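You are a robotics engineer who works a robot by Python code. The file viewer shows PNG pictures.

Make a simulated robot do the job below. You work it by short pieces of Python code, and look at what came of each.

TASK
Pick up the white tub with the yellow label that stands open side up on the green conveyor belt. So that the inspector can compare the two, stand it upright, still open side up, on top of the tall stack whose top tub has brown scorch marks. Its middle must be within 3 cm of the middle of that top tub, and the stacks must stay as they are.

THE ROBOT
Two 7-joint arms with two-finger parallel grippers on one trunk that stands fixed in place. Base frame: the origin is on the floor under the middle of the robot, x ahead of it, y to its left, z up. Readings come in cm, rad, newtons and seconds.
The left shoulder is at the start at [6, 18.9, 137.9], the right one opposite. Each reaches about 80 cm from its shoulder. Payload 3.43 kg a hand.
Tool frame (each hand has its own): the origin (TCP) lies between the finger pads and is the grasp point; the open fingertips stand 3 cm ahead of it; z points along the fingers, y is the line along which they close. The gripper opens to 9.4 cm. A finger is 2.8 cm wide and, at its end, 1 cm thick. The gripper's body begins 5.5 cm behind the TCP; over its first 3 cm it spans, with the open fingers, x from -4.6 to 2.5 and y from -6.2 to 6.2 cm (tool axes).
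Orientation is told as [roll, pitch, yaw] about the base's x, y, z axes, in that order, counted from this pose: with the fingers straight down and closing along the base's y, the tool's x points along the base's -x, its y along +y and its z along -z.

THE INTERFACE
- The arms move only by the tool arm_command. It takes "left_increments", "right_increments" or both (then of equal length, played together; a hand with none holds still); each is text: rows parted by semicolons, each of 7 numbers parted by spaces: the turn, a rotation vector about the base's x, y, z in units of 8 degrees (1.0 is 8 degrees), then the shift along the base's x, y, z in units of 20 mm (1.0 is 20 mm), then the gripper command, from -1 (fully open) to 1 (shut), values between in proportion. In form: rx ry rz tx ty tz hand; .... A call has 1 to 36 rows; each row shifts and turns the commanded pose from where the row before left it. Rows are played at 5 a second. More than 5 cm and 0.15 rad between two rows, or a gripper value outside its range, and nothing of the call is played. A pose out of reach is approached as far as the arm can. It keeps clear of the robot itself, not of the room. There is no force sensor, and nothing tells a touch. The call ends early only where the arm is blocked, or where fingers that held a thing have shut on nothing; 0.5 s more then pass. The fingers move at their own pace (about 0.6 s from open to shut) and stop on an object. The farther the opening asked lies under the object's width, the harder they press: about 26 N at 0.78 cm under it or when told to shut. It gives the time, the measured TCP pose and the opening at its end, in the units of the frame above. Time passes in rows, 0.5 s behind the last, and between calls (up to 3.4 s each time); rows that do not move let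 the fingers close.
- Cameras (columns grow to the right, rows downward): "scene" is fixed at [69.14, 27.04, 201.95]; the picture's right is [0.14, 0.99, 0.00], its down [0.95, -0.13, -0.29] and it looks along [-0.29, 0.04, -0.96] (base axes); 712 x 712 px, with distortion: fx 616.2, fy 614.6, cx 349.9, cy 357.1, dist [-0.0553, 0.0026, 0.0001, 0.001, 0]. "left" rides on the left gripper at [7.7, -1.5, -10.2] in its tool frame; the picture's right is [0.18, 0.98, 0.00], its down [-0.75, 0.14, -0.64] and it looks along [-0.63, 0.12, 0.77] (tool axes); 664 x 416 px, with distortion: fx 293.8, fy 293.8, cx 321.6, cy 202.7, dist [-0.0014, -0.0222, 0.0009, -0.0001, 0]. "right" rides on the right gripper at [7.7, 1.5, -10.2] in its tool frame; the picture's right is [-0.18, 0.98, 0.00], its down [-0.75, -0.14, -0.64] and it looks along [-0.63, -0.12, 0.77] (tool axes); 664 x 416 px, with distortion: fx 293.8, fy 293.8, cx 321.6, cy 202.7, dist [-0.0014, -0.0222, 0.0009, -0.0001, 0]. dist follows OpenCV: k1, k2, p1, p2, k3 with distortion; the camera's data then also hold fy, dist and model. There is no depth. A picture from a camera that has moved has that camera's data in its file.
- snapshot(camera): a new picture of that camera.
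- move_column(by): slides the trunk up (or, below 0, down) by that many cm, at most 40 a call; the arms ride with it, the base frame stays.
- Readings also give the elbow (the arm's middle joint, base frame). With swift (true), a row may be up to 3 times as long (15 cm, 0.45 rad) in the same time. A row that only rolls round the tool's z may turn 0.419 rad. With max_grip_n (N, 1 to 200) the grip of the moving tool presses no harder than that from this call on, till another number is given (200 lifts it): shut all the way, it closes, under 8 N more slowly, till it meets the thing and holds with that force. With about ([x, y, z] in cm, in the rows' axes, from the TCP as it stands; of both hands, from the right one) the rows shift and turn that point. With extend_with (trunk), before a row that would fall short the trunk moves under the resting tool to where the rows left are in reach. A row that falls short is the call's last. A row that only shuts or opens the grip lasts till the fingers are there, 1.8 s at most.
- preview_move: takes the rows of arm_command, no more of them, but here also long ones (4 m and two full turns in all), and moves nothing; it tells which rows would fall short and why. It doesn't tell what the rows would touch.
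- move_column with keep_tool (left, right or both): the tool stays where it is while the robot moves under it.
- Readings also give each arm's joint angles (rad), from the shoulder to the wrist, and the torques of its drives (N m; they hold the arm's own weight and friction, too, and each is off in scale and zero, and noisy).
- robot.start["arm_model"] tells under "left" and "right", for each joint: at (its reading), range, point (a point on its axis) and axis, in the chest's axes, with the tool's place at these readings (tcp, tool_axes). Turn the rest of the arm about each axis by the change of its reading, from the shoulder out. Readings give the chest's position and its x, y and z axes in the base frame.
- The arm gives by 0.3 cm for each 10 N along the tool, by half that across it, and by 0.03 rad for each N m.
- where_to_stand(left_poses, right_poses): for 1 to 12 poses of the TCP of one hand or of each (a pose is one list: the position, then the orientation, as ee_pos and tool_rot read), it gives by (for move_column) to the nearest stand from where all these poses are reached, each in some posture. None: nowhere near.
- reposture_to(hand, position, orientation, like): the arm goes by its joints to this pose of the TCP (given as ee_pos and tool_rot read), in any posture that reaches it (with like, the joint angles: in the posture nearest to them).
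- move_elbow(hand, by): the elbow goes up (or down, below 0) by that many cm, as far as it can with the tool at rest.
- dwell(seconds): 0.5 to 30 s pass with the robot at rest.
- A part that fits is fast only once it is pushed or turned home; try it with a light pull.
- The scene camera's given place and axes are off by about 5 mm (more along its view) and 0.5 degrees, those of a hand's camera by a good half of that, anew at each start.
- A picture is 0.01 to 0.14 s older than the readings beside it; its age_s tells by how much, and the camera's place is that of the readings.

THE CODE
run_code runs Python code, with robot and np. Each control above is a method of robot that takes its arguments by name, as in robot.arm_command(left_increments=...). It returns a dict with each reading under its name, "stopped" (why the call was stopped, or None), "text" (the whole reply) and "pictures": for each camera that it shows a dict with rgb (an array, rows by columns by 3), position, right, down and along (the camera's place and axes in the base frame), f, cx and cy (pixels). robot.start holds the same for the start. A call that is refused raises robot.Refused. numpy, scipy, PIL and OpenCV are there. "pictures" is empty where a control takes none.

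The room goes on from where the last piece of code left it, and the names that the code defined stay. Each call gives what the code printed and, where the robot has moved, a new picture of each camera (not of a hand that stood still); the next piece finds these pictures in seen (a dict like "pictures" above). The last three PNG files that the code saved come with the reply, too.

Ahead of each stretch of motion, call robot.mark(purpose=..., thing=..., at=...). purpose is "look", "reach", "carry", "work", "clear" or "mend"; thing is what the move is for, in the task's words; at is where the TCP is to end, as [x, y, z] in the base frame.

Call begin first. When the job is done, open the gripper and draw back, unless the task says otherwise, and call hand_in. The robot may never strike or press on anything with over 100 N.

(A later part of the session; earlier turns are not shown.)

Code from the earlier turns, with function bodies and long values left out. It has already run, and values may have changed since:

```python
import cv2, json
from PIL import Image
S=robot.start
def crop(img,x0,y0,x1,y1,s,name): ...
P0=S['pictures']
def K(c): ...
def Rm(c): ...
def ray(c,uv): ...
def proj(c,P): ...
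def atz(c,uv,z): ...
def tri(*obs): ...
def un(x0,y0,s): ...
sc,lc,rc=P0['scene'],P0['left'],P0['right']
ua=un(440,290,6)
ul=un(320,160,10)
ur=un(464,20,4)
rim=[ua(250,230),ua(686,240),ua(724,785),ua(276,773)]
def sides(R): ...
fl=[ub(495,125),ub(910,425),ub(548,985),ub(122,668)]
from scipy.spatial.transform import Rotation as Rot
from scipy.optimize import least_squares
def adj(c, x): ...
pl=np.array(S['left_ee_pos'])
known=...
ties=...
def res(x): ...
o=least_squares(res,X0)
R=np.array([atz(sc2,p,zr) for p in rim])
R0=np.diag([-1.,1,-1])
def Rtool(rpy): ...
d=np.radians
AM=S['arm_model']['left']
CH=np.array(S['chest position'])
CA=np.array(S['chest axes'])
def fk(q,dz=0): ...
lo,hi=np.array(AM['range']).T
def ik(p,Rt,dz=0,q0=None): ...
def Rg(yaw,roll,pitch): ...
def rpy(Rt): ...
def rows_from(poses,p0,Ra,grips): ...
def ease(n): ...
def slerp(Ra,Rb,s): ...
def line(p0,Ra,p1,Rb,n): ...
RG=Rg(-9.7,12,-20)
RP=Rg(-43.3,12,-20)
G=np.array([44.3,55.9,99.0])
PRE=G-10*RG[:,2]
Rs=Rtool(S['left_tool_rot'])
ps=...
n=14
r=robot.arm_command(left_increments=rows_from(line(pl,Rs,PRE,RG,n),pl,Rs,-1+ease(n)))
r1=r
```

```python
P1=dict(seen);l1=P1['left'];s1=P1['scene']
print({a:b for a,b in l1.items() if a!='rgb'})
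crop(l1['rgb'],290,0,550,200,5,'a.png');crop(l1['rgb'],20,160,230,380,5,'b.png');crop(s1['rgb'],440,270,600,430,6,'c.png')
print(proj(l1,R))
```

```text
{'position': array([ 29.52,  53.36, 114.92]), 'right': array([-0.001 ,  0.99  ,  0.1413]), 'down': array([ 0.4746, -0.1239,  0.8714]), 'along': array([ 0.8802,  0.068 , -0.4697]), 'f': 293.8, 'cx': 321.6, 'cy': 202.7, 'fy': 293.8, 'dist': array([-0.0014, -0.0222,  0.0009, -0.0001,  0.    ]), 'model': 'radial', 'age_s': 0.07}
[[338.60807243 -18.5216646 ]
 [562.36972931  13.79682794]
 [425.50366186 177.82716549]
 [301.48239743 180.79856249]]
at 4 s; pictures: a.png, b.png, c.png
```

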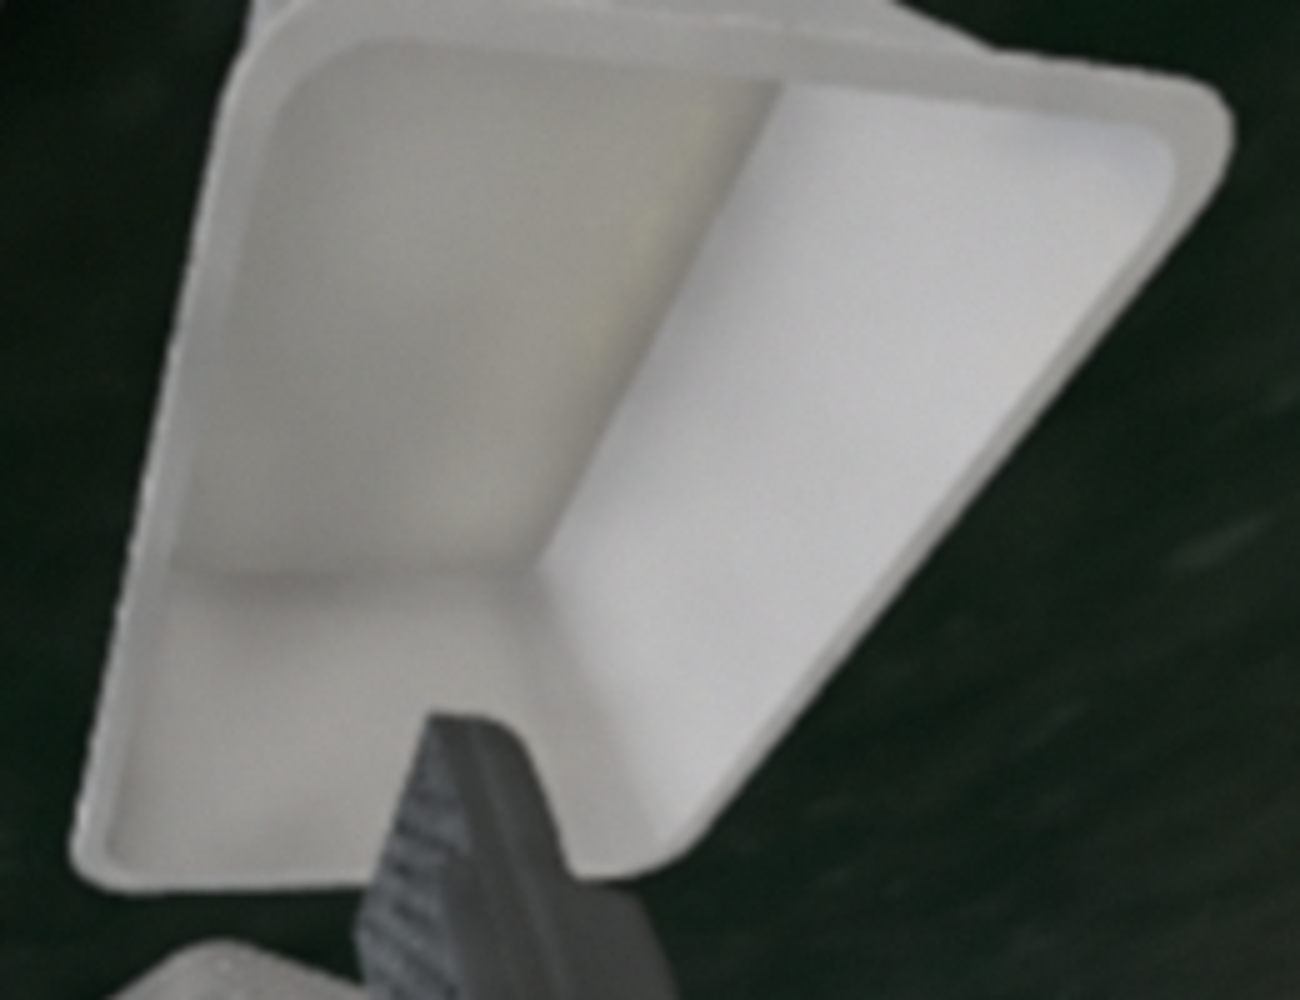

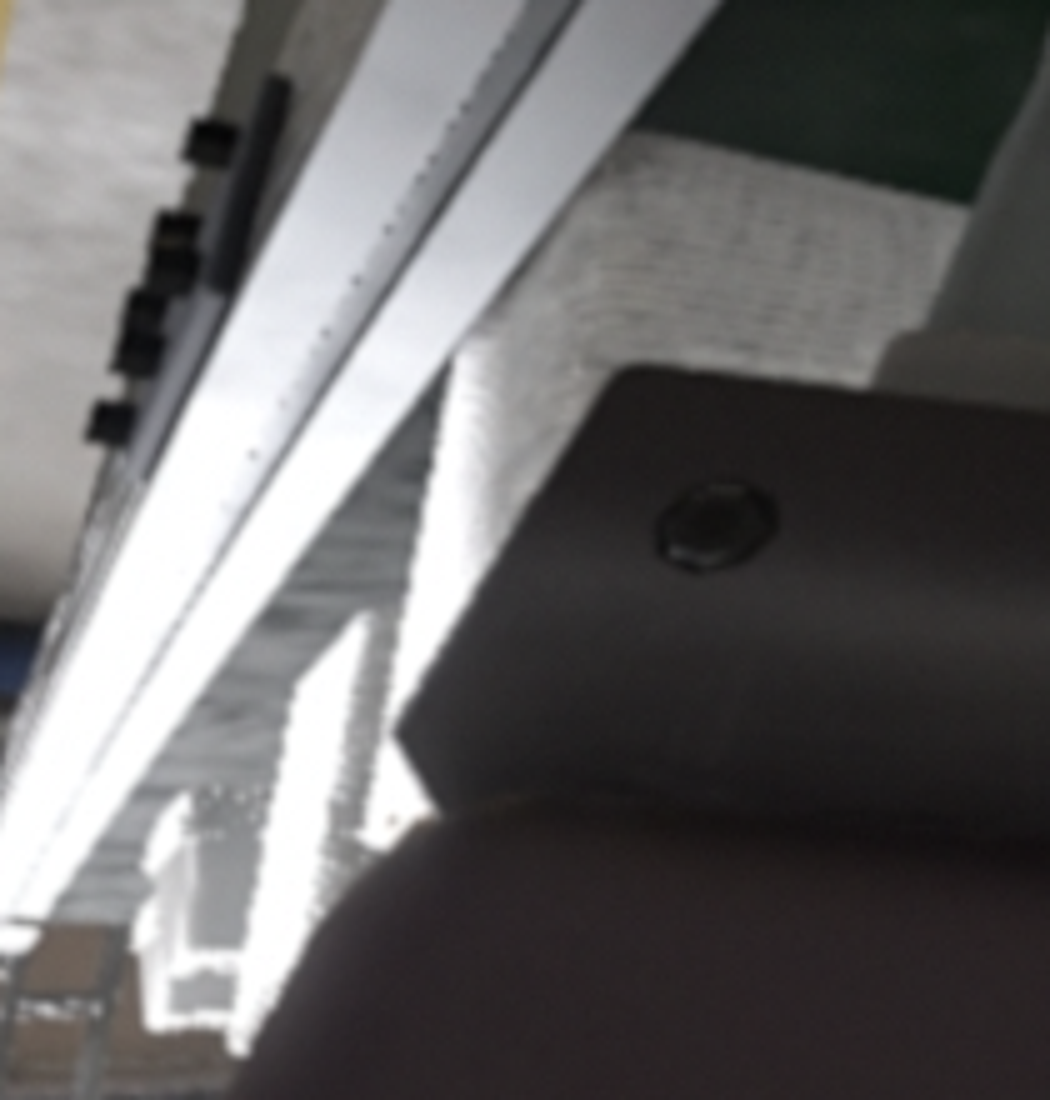

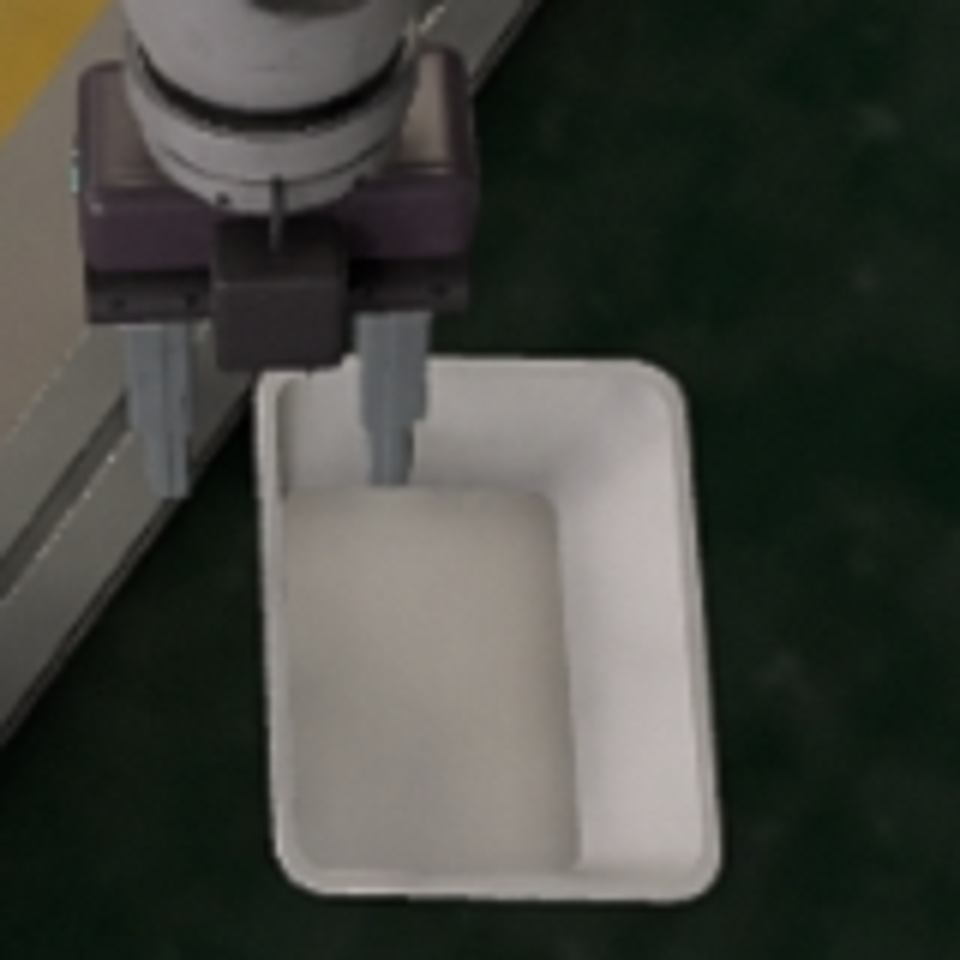

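```python
v=un(290,0,5);w=un(440,270,6)
E=[]
def add(cam,u,lvl,side,pts,sg=1.0):
    for p in pts:E.append((cam,lvl,side,u(*p),sg))
add('l1',v,'o','b-',[(222,100),(170,350),(122,590),(78,820)]);add('l1',v,'o','a+',[(150,893),(340,886),(600,879)])
add('l1',v,'o','b+',[(720,820),(950,535),(1200,225)]);add('l1',v,'o','a-',[(1020,58),(1170,79),(700,16)])
add('l1',v,'i','b-',[(262,160),(168,570),(112,830)]);add('l1',v,'i','a-',[(430,40),(785,81),(1110,121)]);add('l1',v,'i','b+',[(1160,215),(900,555),(690,815)])
add('l1',v,'f','b+',[(785,85),(660,335),(545,555)]);add('l1',v,'f','a+',[(200,572),(480,565)])
add('s',ua,'o','b-',[(253,300),(263,500),(273,710)],.5);add('s',ua,'o','a-',[(320,233),(620,239)],.5);add('s',ua,'o','b+',[(690,310),(705,520),(720,720)],.5);add('s',ua,'o','a+',[(340,775),(660,783)],.5)
add('s',ua,'f','a-',[(330,368),(520,373)]);add('s',ua,'f','b+',[(556,410),(580,720)],.5)
add('r',ur,'g','b-',[(745,125),(650,325)]);add('r',ur,'o','a+',[(720,463),(790,465)]);add('r',ur,'o','b-',[(688,432)])
add('l',ul,'o','a+',[(200,782),(560,882)]);add('l',ul,'o','b+',[(690,845),(870,580)]);add('l',ul,'g','a-',[(520,140),(760,222)]);add('l',ul,'g','b-',[(410,190),(260,480)])
p1=np.array(r1['left_ee_pos']);R1=Rtool(r1['left_tool_rot'])
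known2=known+[(p1+R1@[-0.8,-2.75,3],w(174,497)),(p1+R1@[-0.8,2.75,3],w(389,485))]
def edge_res(c,uv,A,B):
    o,dd=ray(c,uv);n=np.cross(A-o,B-o);n/=np.linalg.norm(n);return c['f']*(n@dd)/(dd@c['along'])
def seg(c0,Rb,L,W,z,side):
    s=1 if side[1]=='+' else -1
    a,b=([s*L/2,-W/2,z],[s*L/2,W/2,z]) if side[0]=='a' else ([-L/2,s*W/2,z],[L/2,s*W/2,z])
    return c0+Rb@a,c0+Rb@b
def levels(t): 
    L,W,fw,Lf,Wf,h=t
    return {'o':(L,W,0),'i':(L-2*fw,W-2*fw,0),'f':(Lf,Wf,-h),'g':(Lf+.2,Wf+.2,-h-.15)}
T2=ties[3:]
def res2(x):
    C={'s':adj(sc,x[:6]),'l':adj(lc,x[6:12]),'l1':adj(l1,x[6:12]),'r':adj(rc,x[12:18])}
    r=[x[:3]/0.008,x[3:5]/0.5,x[5:6]/0.8,x[6:9]/0.004,x[9:12]/0.25,x[12:15]/0.004,x[15:18]/0.25]
    for P,uv in known2: r.append((proj(C['s'],P)[0]-uv)/[1.,2.5])
    Rb=Rot.from_euler('z',x[21]).as_matrix();lv=levels(x[22:28])
    r.append([edge_res(C[c],uv,*seg(x[18:21],Rb,*lv[l],s))/sg for c,l,s,uv,sg in E])
    for j,t in enumerate(T2):
        for k,uv in t: r.append((proj(C[k],x[28+3*j:31+3*j])[0]-uv)/2)
    return np.concatenate(r)
o2=least_squares(res2,np.r_[o.x[:18],45.2,61.1,100.4,d(-9.7),16.1,12.6,.6,11.5,8.4,7,o.x[27:]])
x2=o2.x;print(o2.cost,x2[:18].round(4));print(x2[18:21],np.degrees(x2[21]),x2[22:28].round(2));print(x2[28:].reshape(-1,3).round(2));print(o2.fun.round(1))
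print('slope',np.degrees(np.arctan((x2[23]-2*x2[24]-x2[26])/2/x2[27])))
cov=np.linalg.inv(o2.jac.T@o2.jac);print(np.sqrt(np.diag(cov))[18:28].round(2))
```

```text
15.237308138052612 [ 5.600e-03 -9.000e-03 -4.400e-03  4.598e-01 -2.342e-01  7.877e-01
 -4.000e-04 -3.100e-03 -1.000e-04 -1.152e-01 -3.610e-02 -4.305e-01
  1.300e-03  4.300e-03 -6.000e-04 -1.264e-01  7.420e-02  1.337e-01]
[45.55323849 61.25259751 99.80520558] -9.410182240280978 [16.1  12.71  0.59 11.91  8.62  6.48]
[[ 65.8   57.91  93.28]
 [ 77.05  50.71 114.26]
 [ 82.5   56.58 114.07]
 [ 65.59  58.52 107.01]]
[ 0.7 -1.1 -0.6  0.9 -0.5  1.  -0.1 -0.8 -0.  -0.5 -0.1 -1.7  0.3  1.1
 -0.1 -0.5  0.3  0.5  0.4 -0.4 -0.7 -0.3 -0.  -0.3  0.3 -0.6  0.4 -0.4
 -1.  -0.  -0.5  0.1  0.3  0.1 -0.  -0.4 -0.4 -0.3 -0.2 -0.5  0.5  0.3
  0.8 -0.1  0.1 -0.5 -0.3 -0.2 -0.5  0.5 -0.1  0.8  0.3 -0.2  0.1  1.1
 -1.5  0.5  0.2 -0.  -0.3 -0.5 -0.6  0.1  0.3 -0.3  0.5 -0.3 -0.1  0.3
 -0.6  0.3 -1.   0.1  0.1  0.8  0.2  0.9 -0.6  0.9 -0.3  0.2  0.6 -0.3
  0.6 -0.6 -0.7  0.5 -0.1  0.1  0.1 -0.  -0.3  0.3  0.5 -0.3  0.7 -0.8
 -1.   0.5]
slope 12.643667858491048
[0.16 0.14 0.24 0.   0.09 0.08 0.03 0.2  0.14 0.1 ]
at 4 s; pictures: none, as the robot has not moved
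```

```python
TC=x2[18:21].copy();TY=np.degrees(x2[21]);Rb=Rot.from_euler('z',x2[21]).as_matrix()
G=TC+Rb@[0,-5.87,-0.7];RG=Rg(TY,13,-20);print(G)
robot.mark(purpose='reach',thing='white tub with the yellow label',at=[float(k) for k in G])
n=7;ps=line(p1,R1,G,RG,n)+[(G,RG)]*2
r=robot.arm_command(left_increments=rows_from(ps,p1,R1,[0]*(n+1)+[1]),max_grip_n=15)
print(r['text']);r2=r
```

```text
[44.59348593 55.46158939 99.10520558]
clock: 7.6
left_ee_pos: [44.64, 55.5, 99.18]
left_tool_rot: [0.243, -0.34, -0.239]
left_finger_gap: 1.0
left_joint angles: [0.822, 1.107, 0.538, 1.021, 1.065, 0.188, -2.046]
left_joint torques: [0.05, -11.07, -6.95, -2.26, 0.15, -0.05, 0.13]
left_elbow: [26.39, 40.76, 140.48]
right_ee_pos: [28.45, 4.25, 134.63]
right_tool_rot: [-0.003, 0.001, 0.001]
right_finger_gap: 9.44
right_joint angles: [-0.799, 0.086, 0.131, 1.993, 0.0, 0.932, 0.799]
right_joint torques: [0.11, -6.47, -5.23, -5.69, 0.04, -0.05, -0.02]
right_elbow: [11.55, -12.75, 168.76]
left joints allow a turn about the tool's z of: [1.571, -5.585]
trunk travel left (down, up): [-95.1, 3.9]
chest position: [0.08, 0.21, 137.93]
chest axes: [[1.0, 0.0, -0.0011], [0.0, 1.0, -0.0017], [0.0011, 0.0017, 1.0]]
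at 8 s; pictures: scene, left
```

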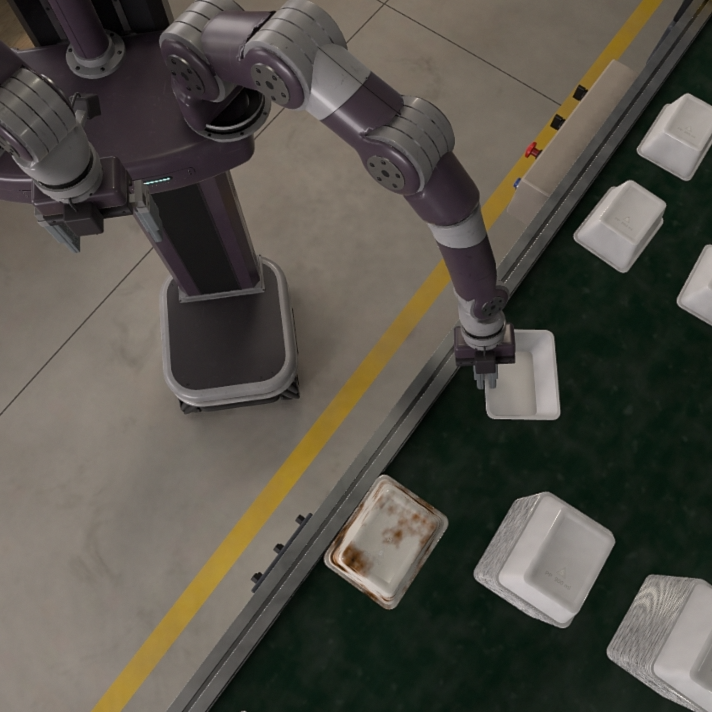

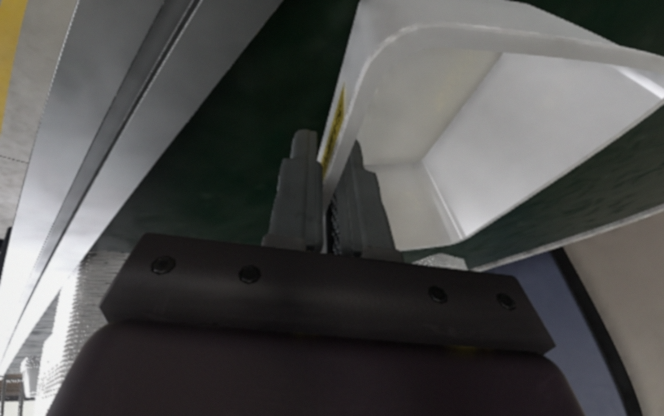

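```python
P2=dict(seen)
q=robot.snapshot(camera='left');print(q['text']);l2=q['pictures']['left']
def rrect(L,W,rad,z,n=6):
    pts=[]
    for (sx,sy,a0) in((1,1,0),(-1,1,90),(-1,-1,180),(1,-1,270)):
        for a in d(a0+np.linspace(0,90,n)): pts.append([sx*(L/2-rad)+rad*np.cos(a),sy*(W/2-rad)+rad*np.sin(a),z])
    pts=np.array(pts+pts[:1]);return np.concatenate([np.linspace(pts[i],pts[i+1],8) for i in range(len(pts)-1)])
def overlay(c,curves,name,box=None,s=2):
    H,W=c['rgb'].shape[:2];x0,y0,x1,y1=box or (0,0,W,H)
    im=np.array(Image.fromarray(c['rgb']).crop((x0,y0,x1,y1)).resize(((x1-x0)*s,(y1-y0)*s),Image.BICUBIC))
    for P in curves:
        Q=(P-c['position'])@Rm(c).T;ok=(Q[:,2]>0.5)&(np.hypot(Q[:,0],Q[:,1])<1.8*Q[:,2])
        uv=((proj(c,P)+.5-[x0,y0])*s)
        for i in range(len(P)-1):
            if ok[i] and ok[i+1]: cv2.line(im,tuple(int(round(k)) for k in uv[i]),tuple(int(round(k)) for k in uv[i+1]),(255,0,0),1,cv2.LINE_AA)
    Image.fromarray(im).save(name)
def tubc(c0,Rb): return [c0+k@Rb.T for k in(rrect(16.1,12.71,1.5,0),rrect(14.92,11.53,1,0),rrect(12,8.7,.8,-6.7))]
overlay(adj(l2,x2[6:12]),tubc(TC,Rb),'a.png')
crop(l2['rgb'],0,230,160,416,6,'b.png')
```

```text
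taken
at 8 s; pictures: a.png, b.png
```

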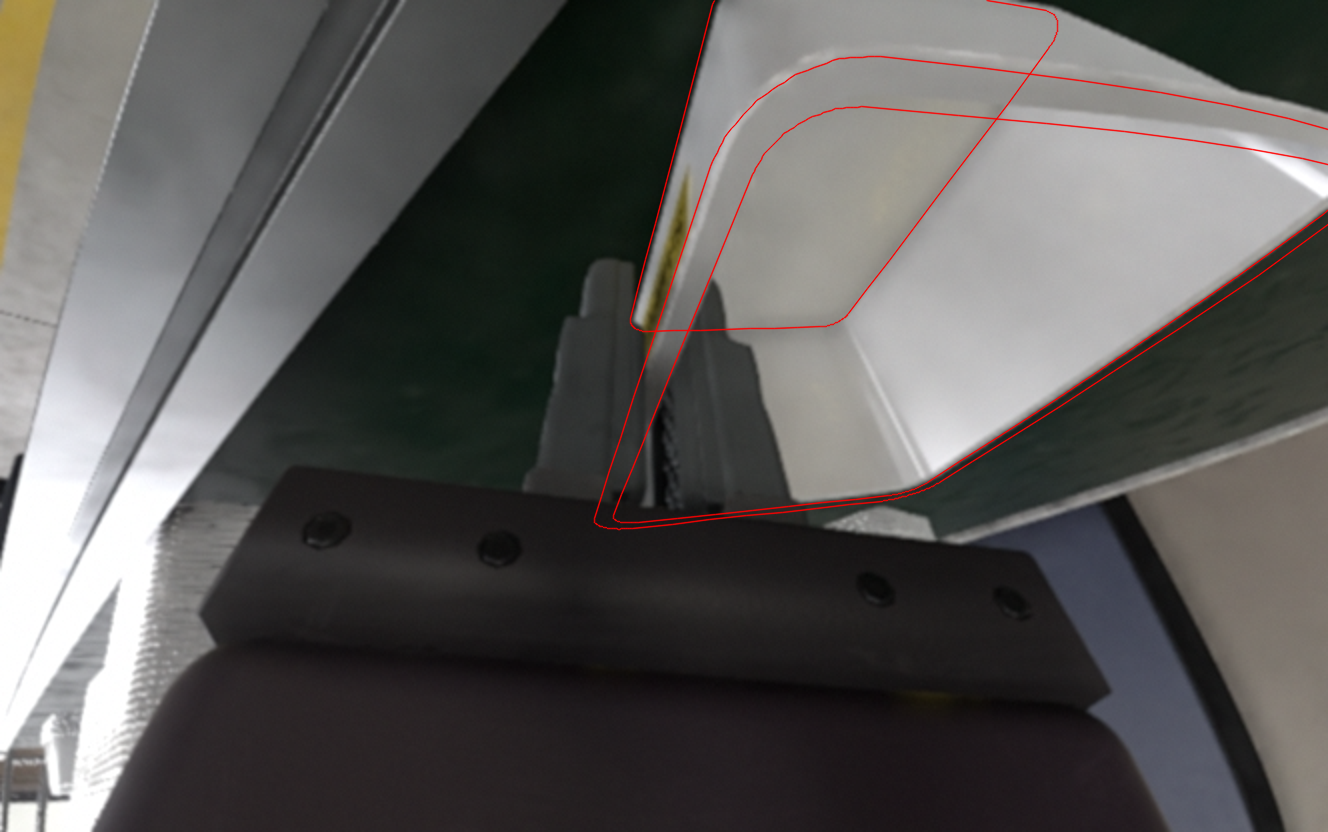

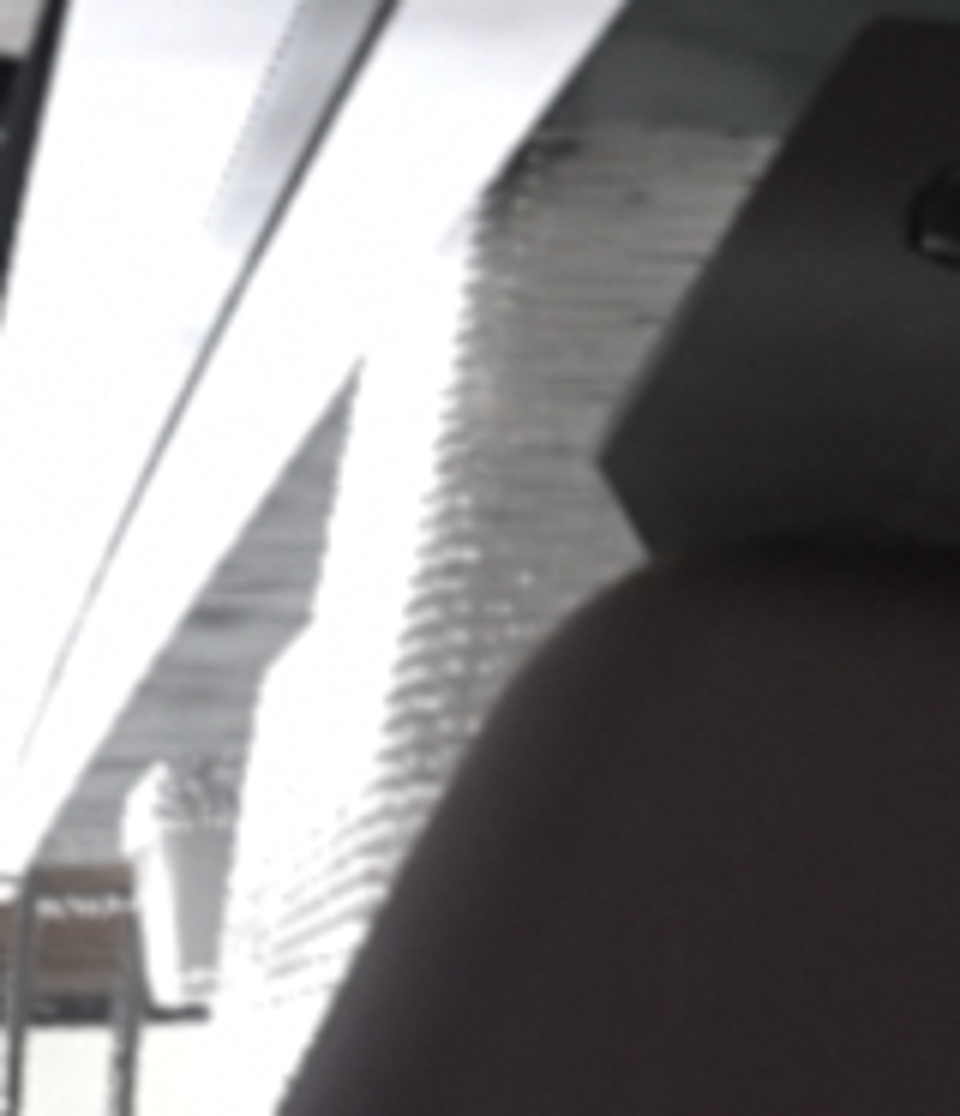

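```python
from scipy.ndimage import map_coordinates
sc3=adj(sc,x2[:6])
gray=np.mean([P['scene']['rgb'].astype(float).mean(2) for P in(P0,P1,P2)],0)
def subedge(g,A,B,n=14,t0=.2,t1=.8,half=3):
    A=np.array(A);B=np.array(B);t=(B-A)/np.linalg.norm(B-A);nn=np.array([t[1],-t[0]]);out=[]
    for s in np.linspace(t0,t1,n):
        k=np.arange(-half,half+.01,.1);P=A+s*(B-A)+k[:,None]*nn
        pr=map_coordinates(g,[P[:,1],P[:,0]],order=3);gr=-np.gradient(pr);out.append(P[np.argmax(gr)])
    return np.array(out)
def fitrect(c,g,cor,z):
    ed=[np.array([atz(c,p,z)[:2] for p in subedge(g,cor[i],cor[(i+1)%4])]) for i in range(4)]
    C=np.array([atz(c,p,z)[:2] for p in cor]);y0=np.arctan2(*(C[2]-C[1])[::-1])
    def f(x):
        a=np.array([np.cos(x[2]),np.sin(x[2])]);b=np.array([-a[1],a[0]])
        return np.r_[(ed[0]-x[:2])@a+x[3]/2,(ed[1]-x[:2])@b-x[4]/2,(ed[2]-x[:2])@a-x[3]/2,(ed[3]-x[:2])@b+x[4]/2]
    o=least_squares(f,[*C.mean(0),y0,16,12.6],loss='soft_l1',f_scale=.05);x=o.x.copy();x[2]=np.degrees(x[2]);return x.round(2),o.fun.std().round(3)
print('tub',fitrect(sc3,P0['scene']['rgb'].astype(float).mean(2),rim,99.8))
for z in(105,106,107,108):print(z,fitrect(sc3,gray,fl,z))
SC=np.array([*fitrect(sc3,gray,fl,106.5)[0][:2],0]);RS=Rot.from_euler('z',-43.4,degrees=True).as_matrix()
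def stackc(SC,RS,zf): return [SC+k@RS.T for k in(rrect(16.1,12.71,1.5,zf),rrect(16.1,12.71,1.5,93),rrect(12,8.7,.8,zf+6.8))]
overlay(adj(l1,x2[6:12]),stackc(SC,RS,106.5),'a.png',(20,160,260,400),4)
overlay(adj(l2,x2[6:12]),stackc(SC,RS,106.5),'b.png',(0,220,200,416),5)
overlay(adj(rc,x2[12:18]),stackc(SC,RS,106.5),'c.png',(364,150,664,416),3)
```

```text
tub (array([45.54, 61.26, -9.69, 16.09, 12.69]), np.float64(0.027))
105 (array([ 69.36,  33.7 , -43.58,  16.36,  12.92]), np.float64(0.033))
106 (array([ 69.35,  33.63, -43.58,  16.19,  12.79]), np.float64(0.033))
107 (array([ 69.35,  33.57, -43.58,  16.02,  12.65]), np.float64(0.033))
108 (array([ 69.34,  33.51, -43.58,  15.85,  12.52]), np.float64(0.032))
at 8 s; pictures: a.png, b.png, c.png
```

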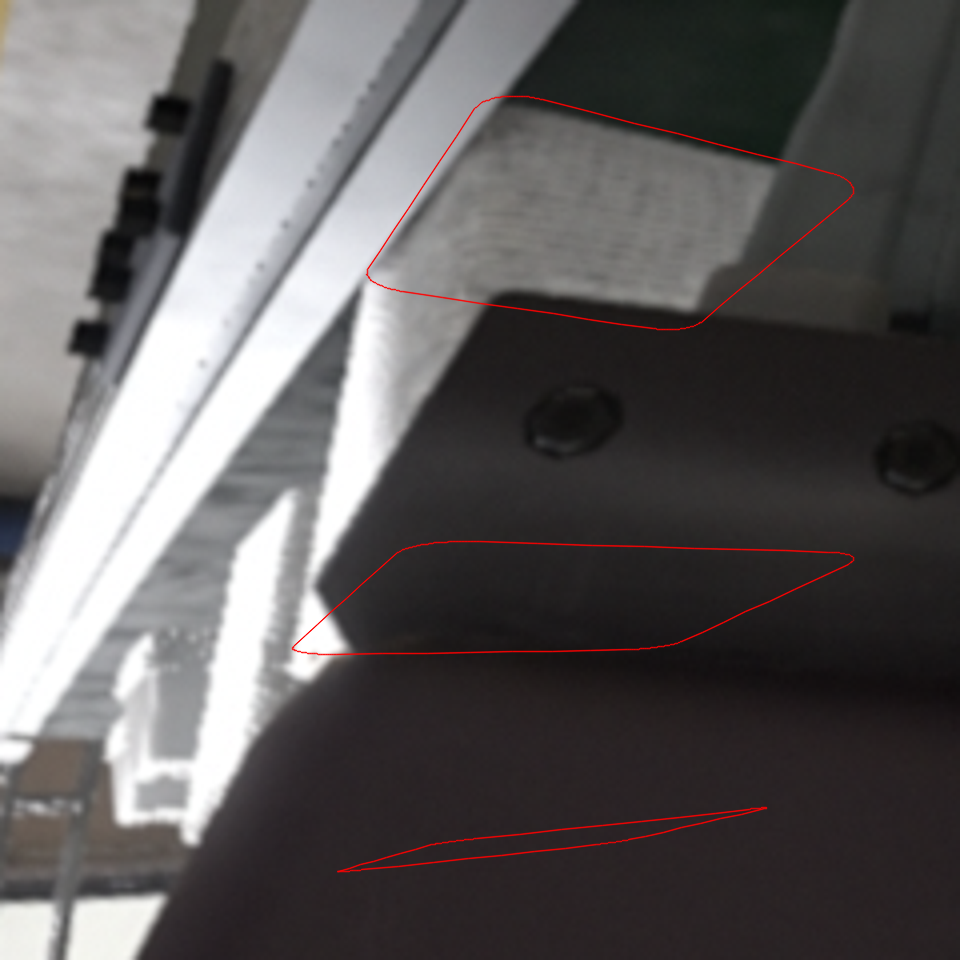

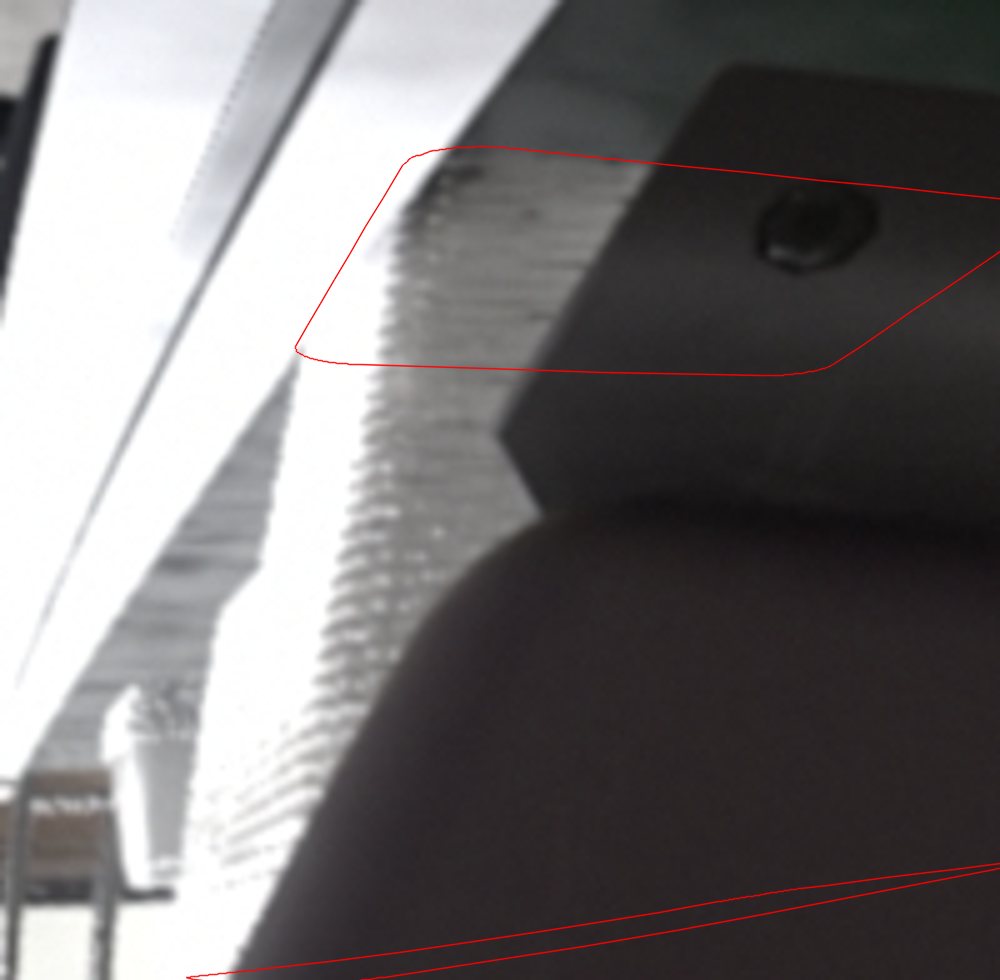

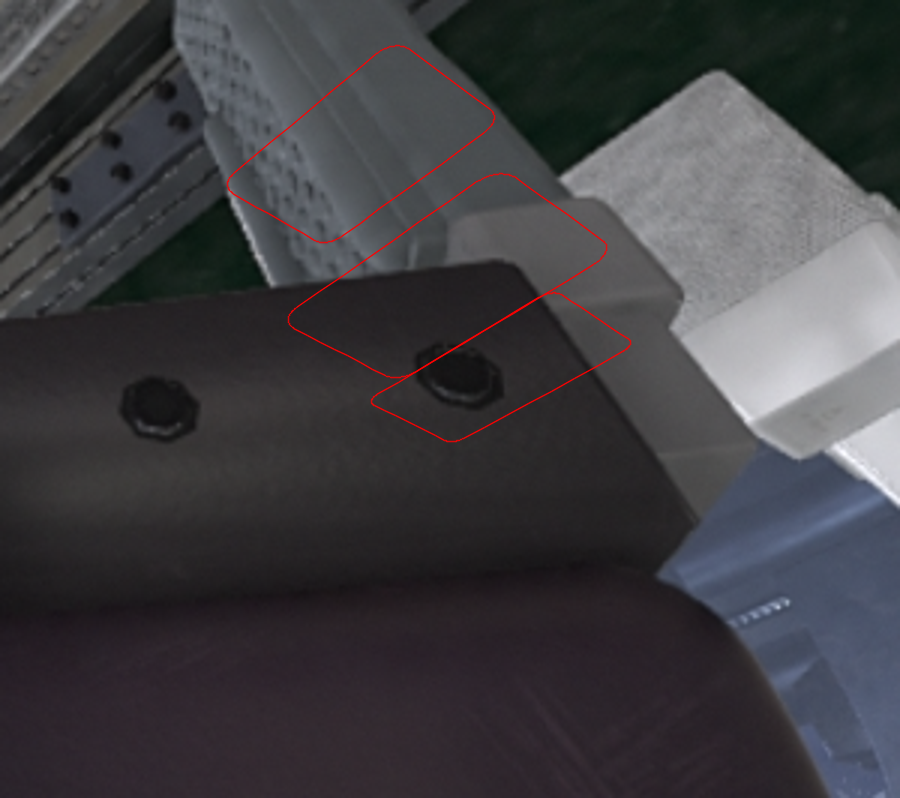

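```python
p2=np.array(r2['left_ee_pos']);R2=Rtool(r2['left_tool_rot'])
Rb=Rot.from_euler('z',-9.55,degrees=True).as_matrix()
offT=R2.T@(TC-p2);RT=R2.T@Rb   # tub in tool
def tool_for(c,yaw):
    Rt=Rot.from_euler('z',yaw,degrees=True).as_matrix()@RT.T;return np.array(c)-Rt@offT,Rt
def bez(P,t):
    P=np.array(P,float)
    while len(P)>1:P=P[:-1]*(1-t)+P[1:]*t
    return P[0]
SC=np.array([69.35,33.55,0]);RS=Rot.from_euler('z',-43.5,degrees=True).as_matrix()
ctrl=[TC,TC+[0,0,17],SC+RS@[-30,3,127.5],SC+RS@[-13,1.3,126.5]]
n=17;ps=[tool_for(bez(ctrl,s),-9.55+(-33+9.55)*max(0,(s-.15)/.85)**1.3) for s in ease(n)]
for (p,Rt) in ps: print((RS.T@(p+Rt@offT-SC)).round(1),end=' ')
carry=rows_from(ps,p2,R2,[1]*n);print(robot.preview_move(left_increments=carry)['text'])
def camat(c,pa,Ra,pb,Rbb):
    e=dict(c);M=Rbb@Ra.T;e['position']=pb+M@(c['position']-pa)
    for k in('right','down','along'):e[k]=M@c[k]
    return e
overlay(camat(adj(l2,x2[6:12]),p2,R2,*ps[-1]),stackc(SC,RS,107.3),'a.png')
```

```text
[-36.3   3.7 100.3] [-36.3   3.7 101.7] [-36.2   3.7 103.9] [-35.9   3.7 106.6] [-35.5   3.6 109.6] [-34.7   3.5 112.7] [-33.5   3.4 115.8] [-32.    3.2 118.6] [-30.    3.  121.1] [-27.7   2.8 123.1] [-25.1   2.5 124.6] [-22.3   2.2 125.6] [-19.5   2.  126.2] [-17.    1.7 126.5] [-14.9   1.5 126.6] [-13.5   1.4 126.5] [-13.    1.3 126.5] every row is in reach
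at 8 s; pictures: scene, a.png
```

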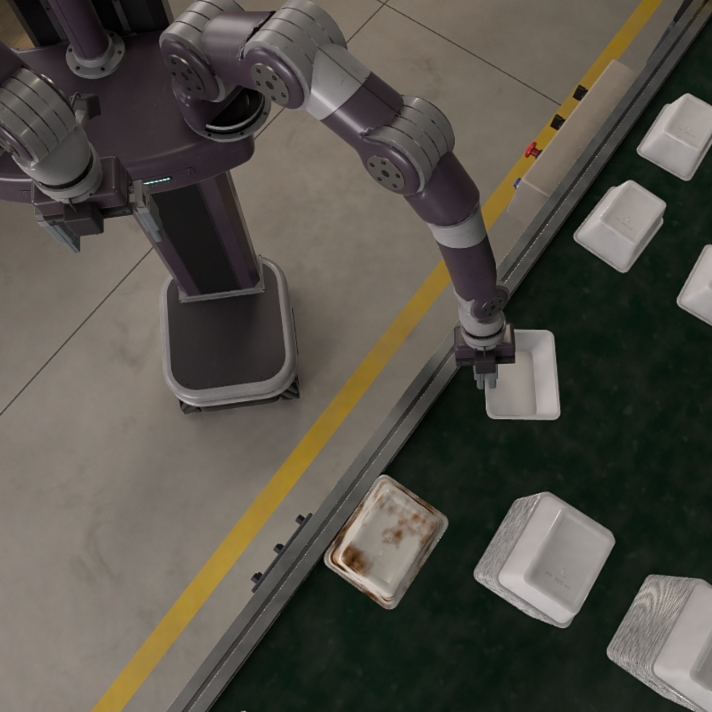

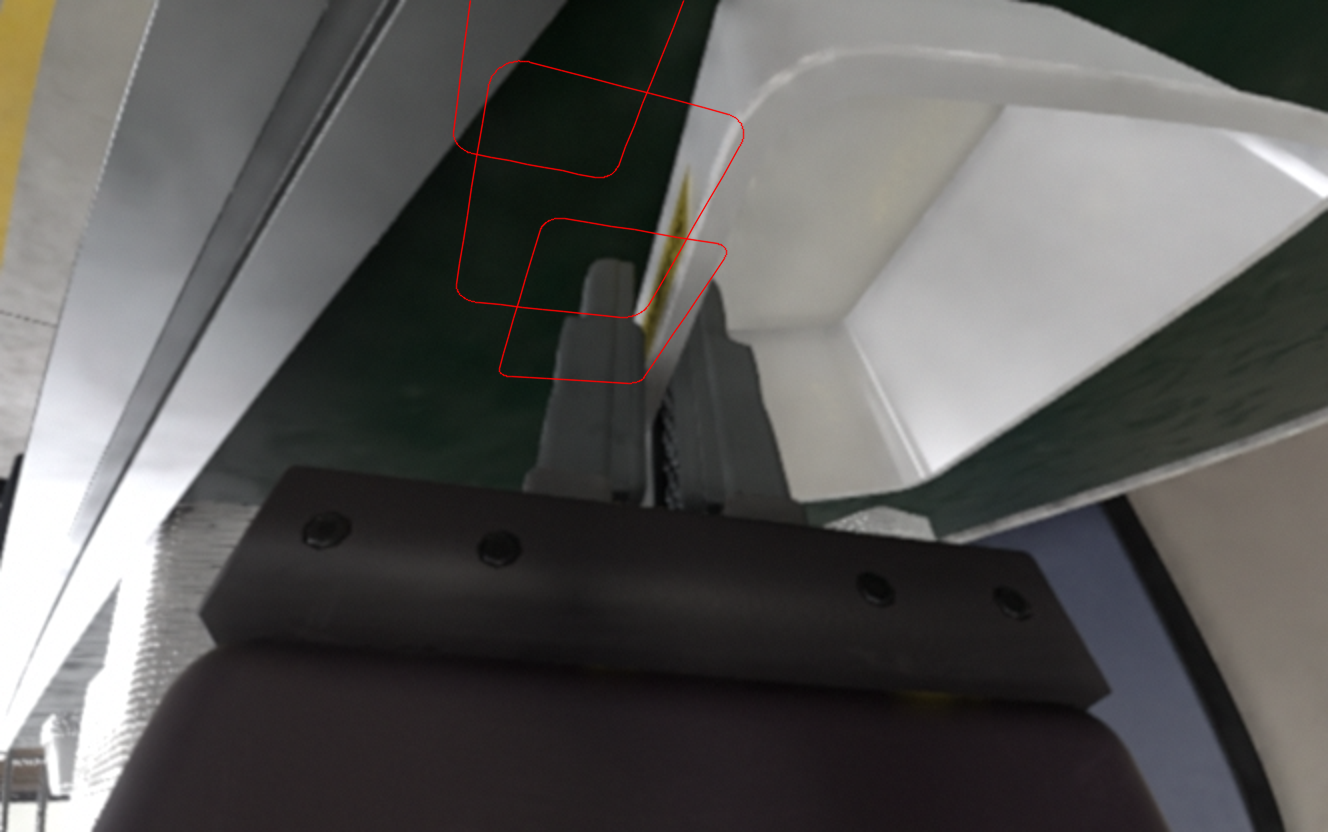

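```python
robot.mark(purpose='carry',thing='white tub with the yellow label',at=[float(k) for k in ps[-1][0]])
r3=robot.arm_command(left_increments=carry);print(r3['text']);print(ps[-1][0],rpy(ps[-1][1]))
```

```text
clock: 11.3
left_ee_pos: [57.61, 38.44, 125.78]
left_tool_rot: [0.243, -0.338, -0.65]
left_finger_gap: 0.99
left_joint angles: [0.424, 0.726, 0.044, 1.473, 0.33, 0.541, -1.285]
left_joint torques: [0.34, -10.84, -7.8, -3.71, 0.36, -0.44, 0.02]
left_elbow: [27.68, 28.88, 158.79]
right_ee_pos: [28.45, 4.24, 134.63]
right_tool_rot: [-0.003, 0.001, 0.001]
right_finger_gap: 9.44
right_joint angles: [-0.803, 0.077, 0.147, 1.981, -0.002, 0.935, 0.803]
right_joint torques: [-0.22, -6.72, -5.01, -5.55, 0.1, -0.03, -0.08]
right_elbow: [11.67, -13.2, 168.31]
left joints allow a turn about the tool's z of: [1.745, -4.189]
trunk travel left (down, up): [-95.1, 3.9]
chest position: [0.24, 0.13, 137.82]
chest axes: [[1.0, 0.0, -0.0015], [0.0, 1.0, -0.001], [0.0015, 0.001, 1.0]]
[ 57.6879438   38.52754093 125.87479442] [ 0.243      -0.34       -0.64827971]
at 11 s; pictures: scene, left
```

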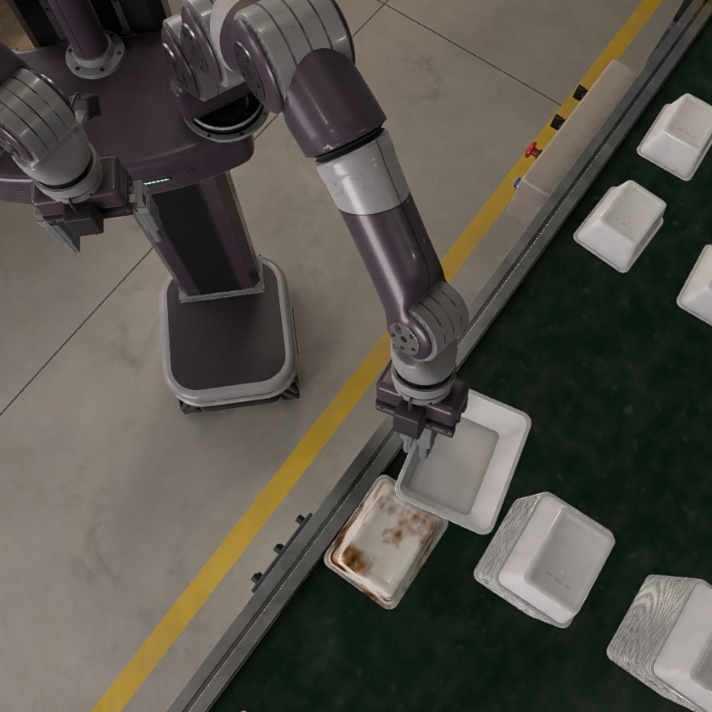

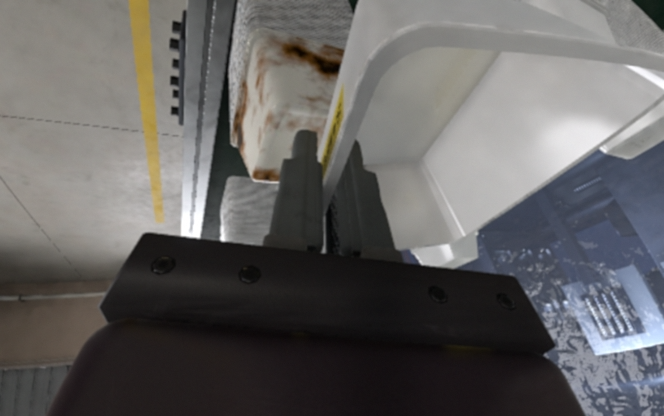

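```python
P3=dict(seen);l3=adj(P3['left'],x2[6:12]);s3=adj(P3['scene'],x2[:6])
p3=np.array(r3['left_ee_pos']);R3=Rtool(r3['left_tool_rot'])
overlay(l3,stackc(SC,RS,107.3)[::2],'a.png',(200,0,380,200),6)
crop(l3['rgb'],200,0,380,200,6,'b.png')
overlay(s3,stackc(SC,RS,107.3)[::2]+tubc(p3+R3@offT,R3@RT),'c.png',(310,380,550,620),5)
```

```text
at 11 s; pictures: a.png, b.png, c.png
```

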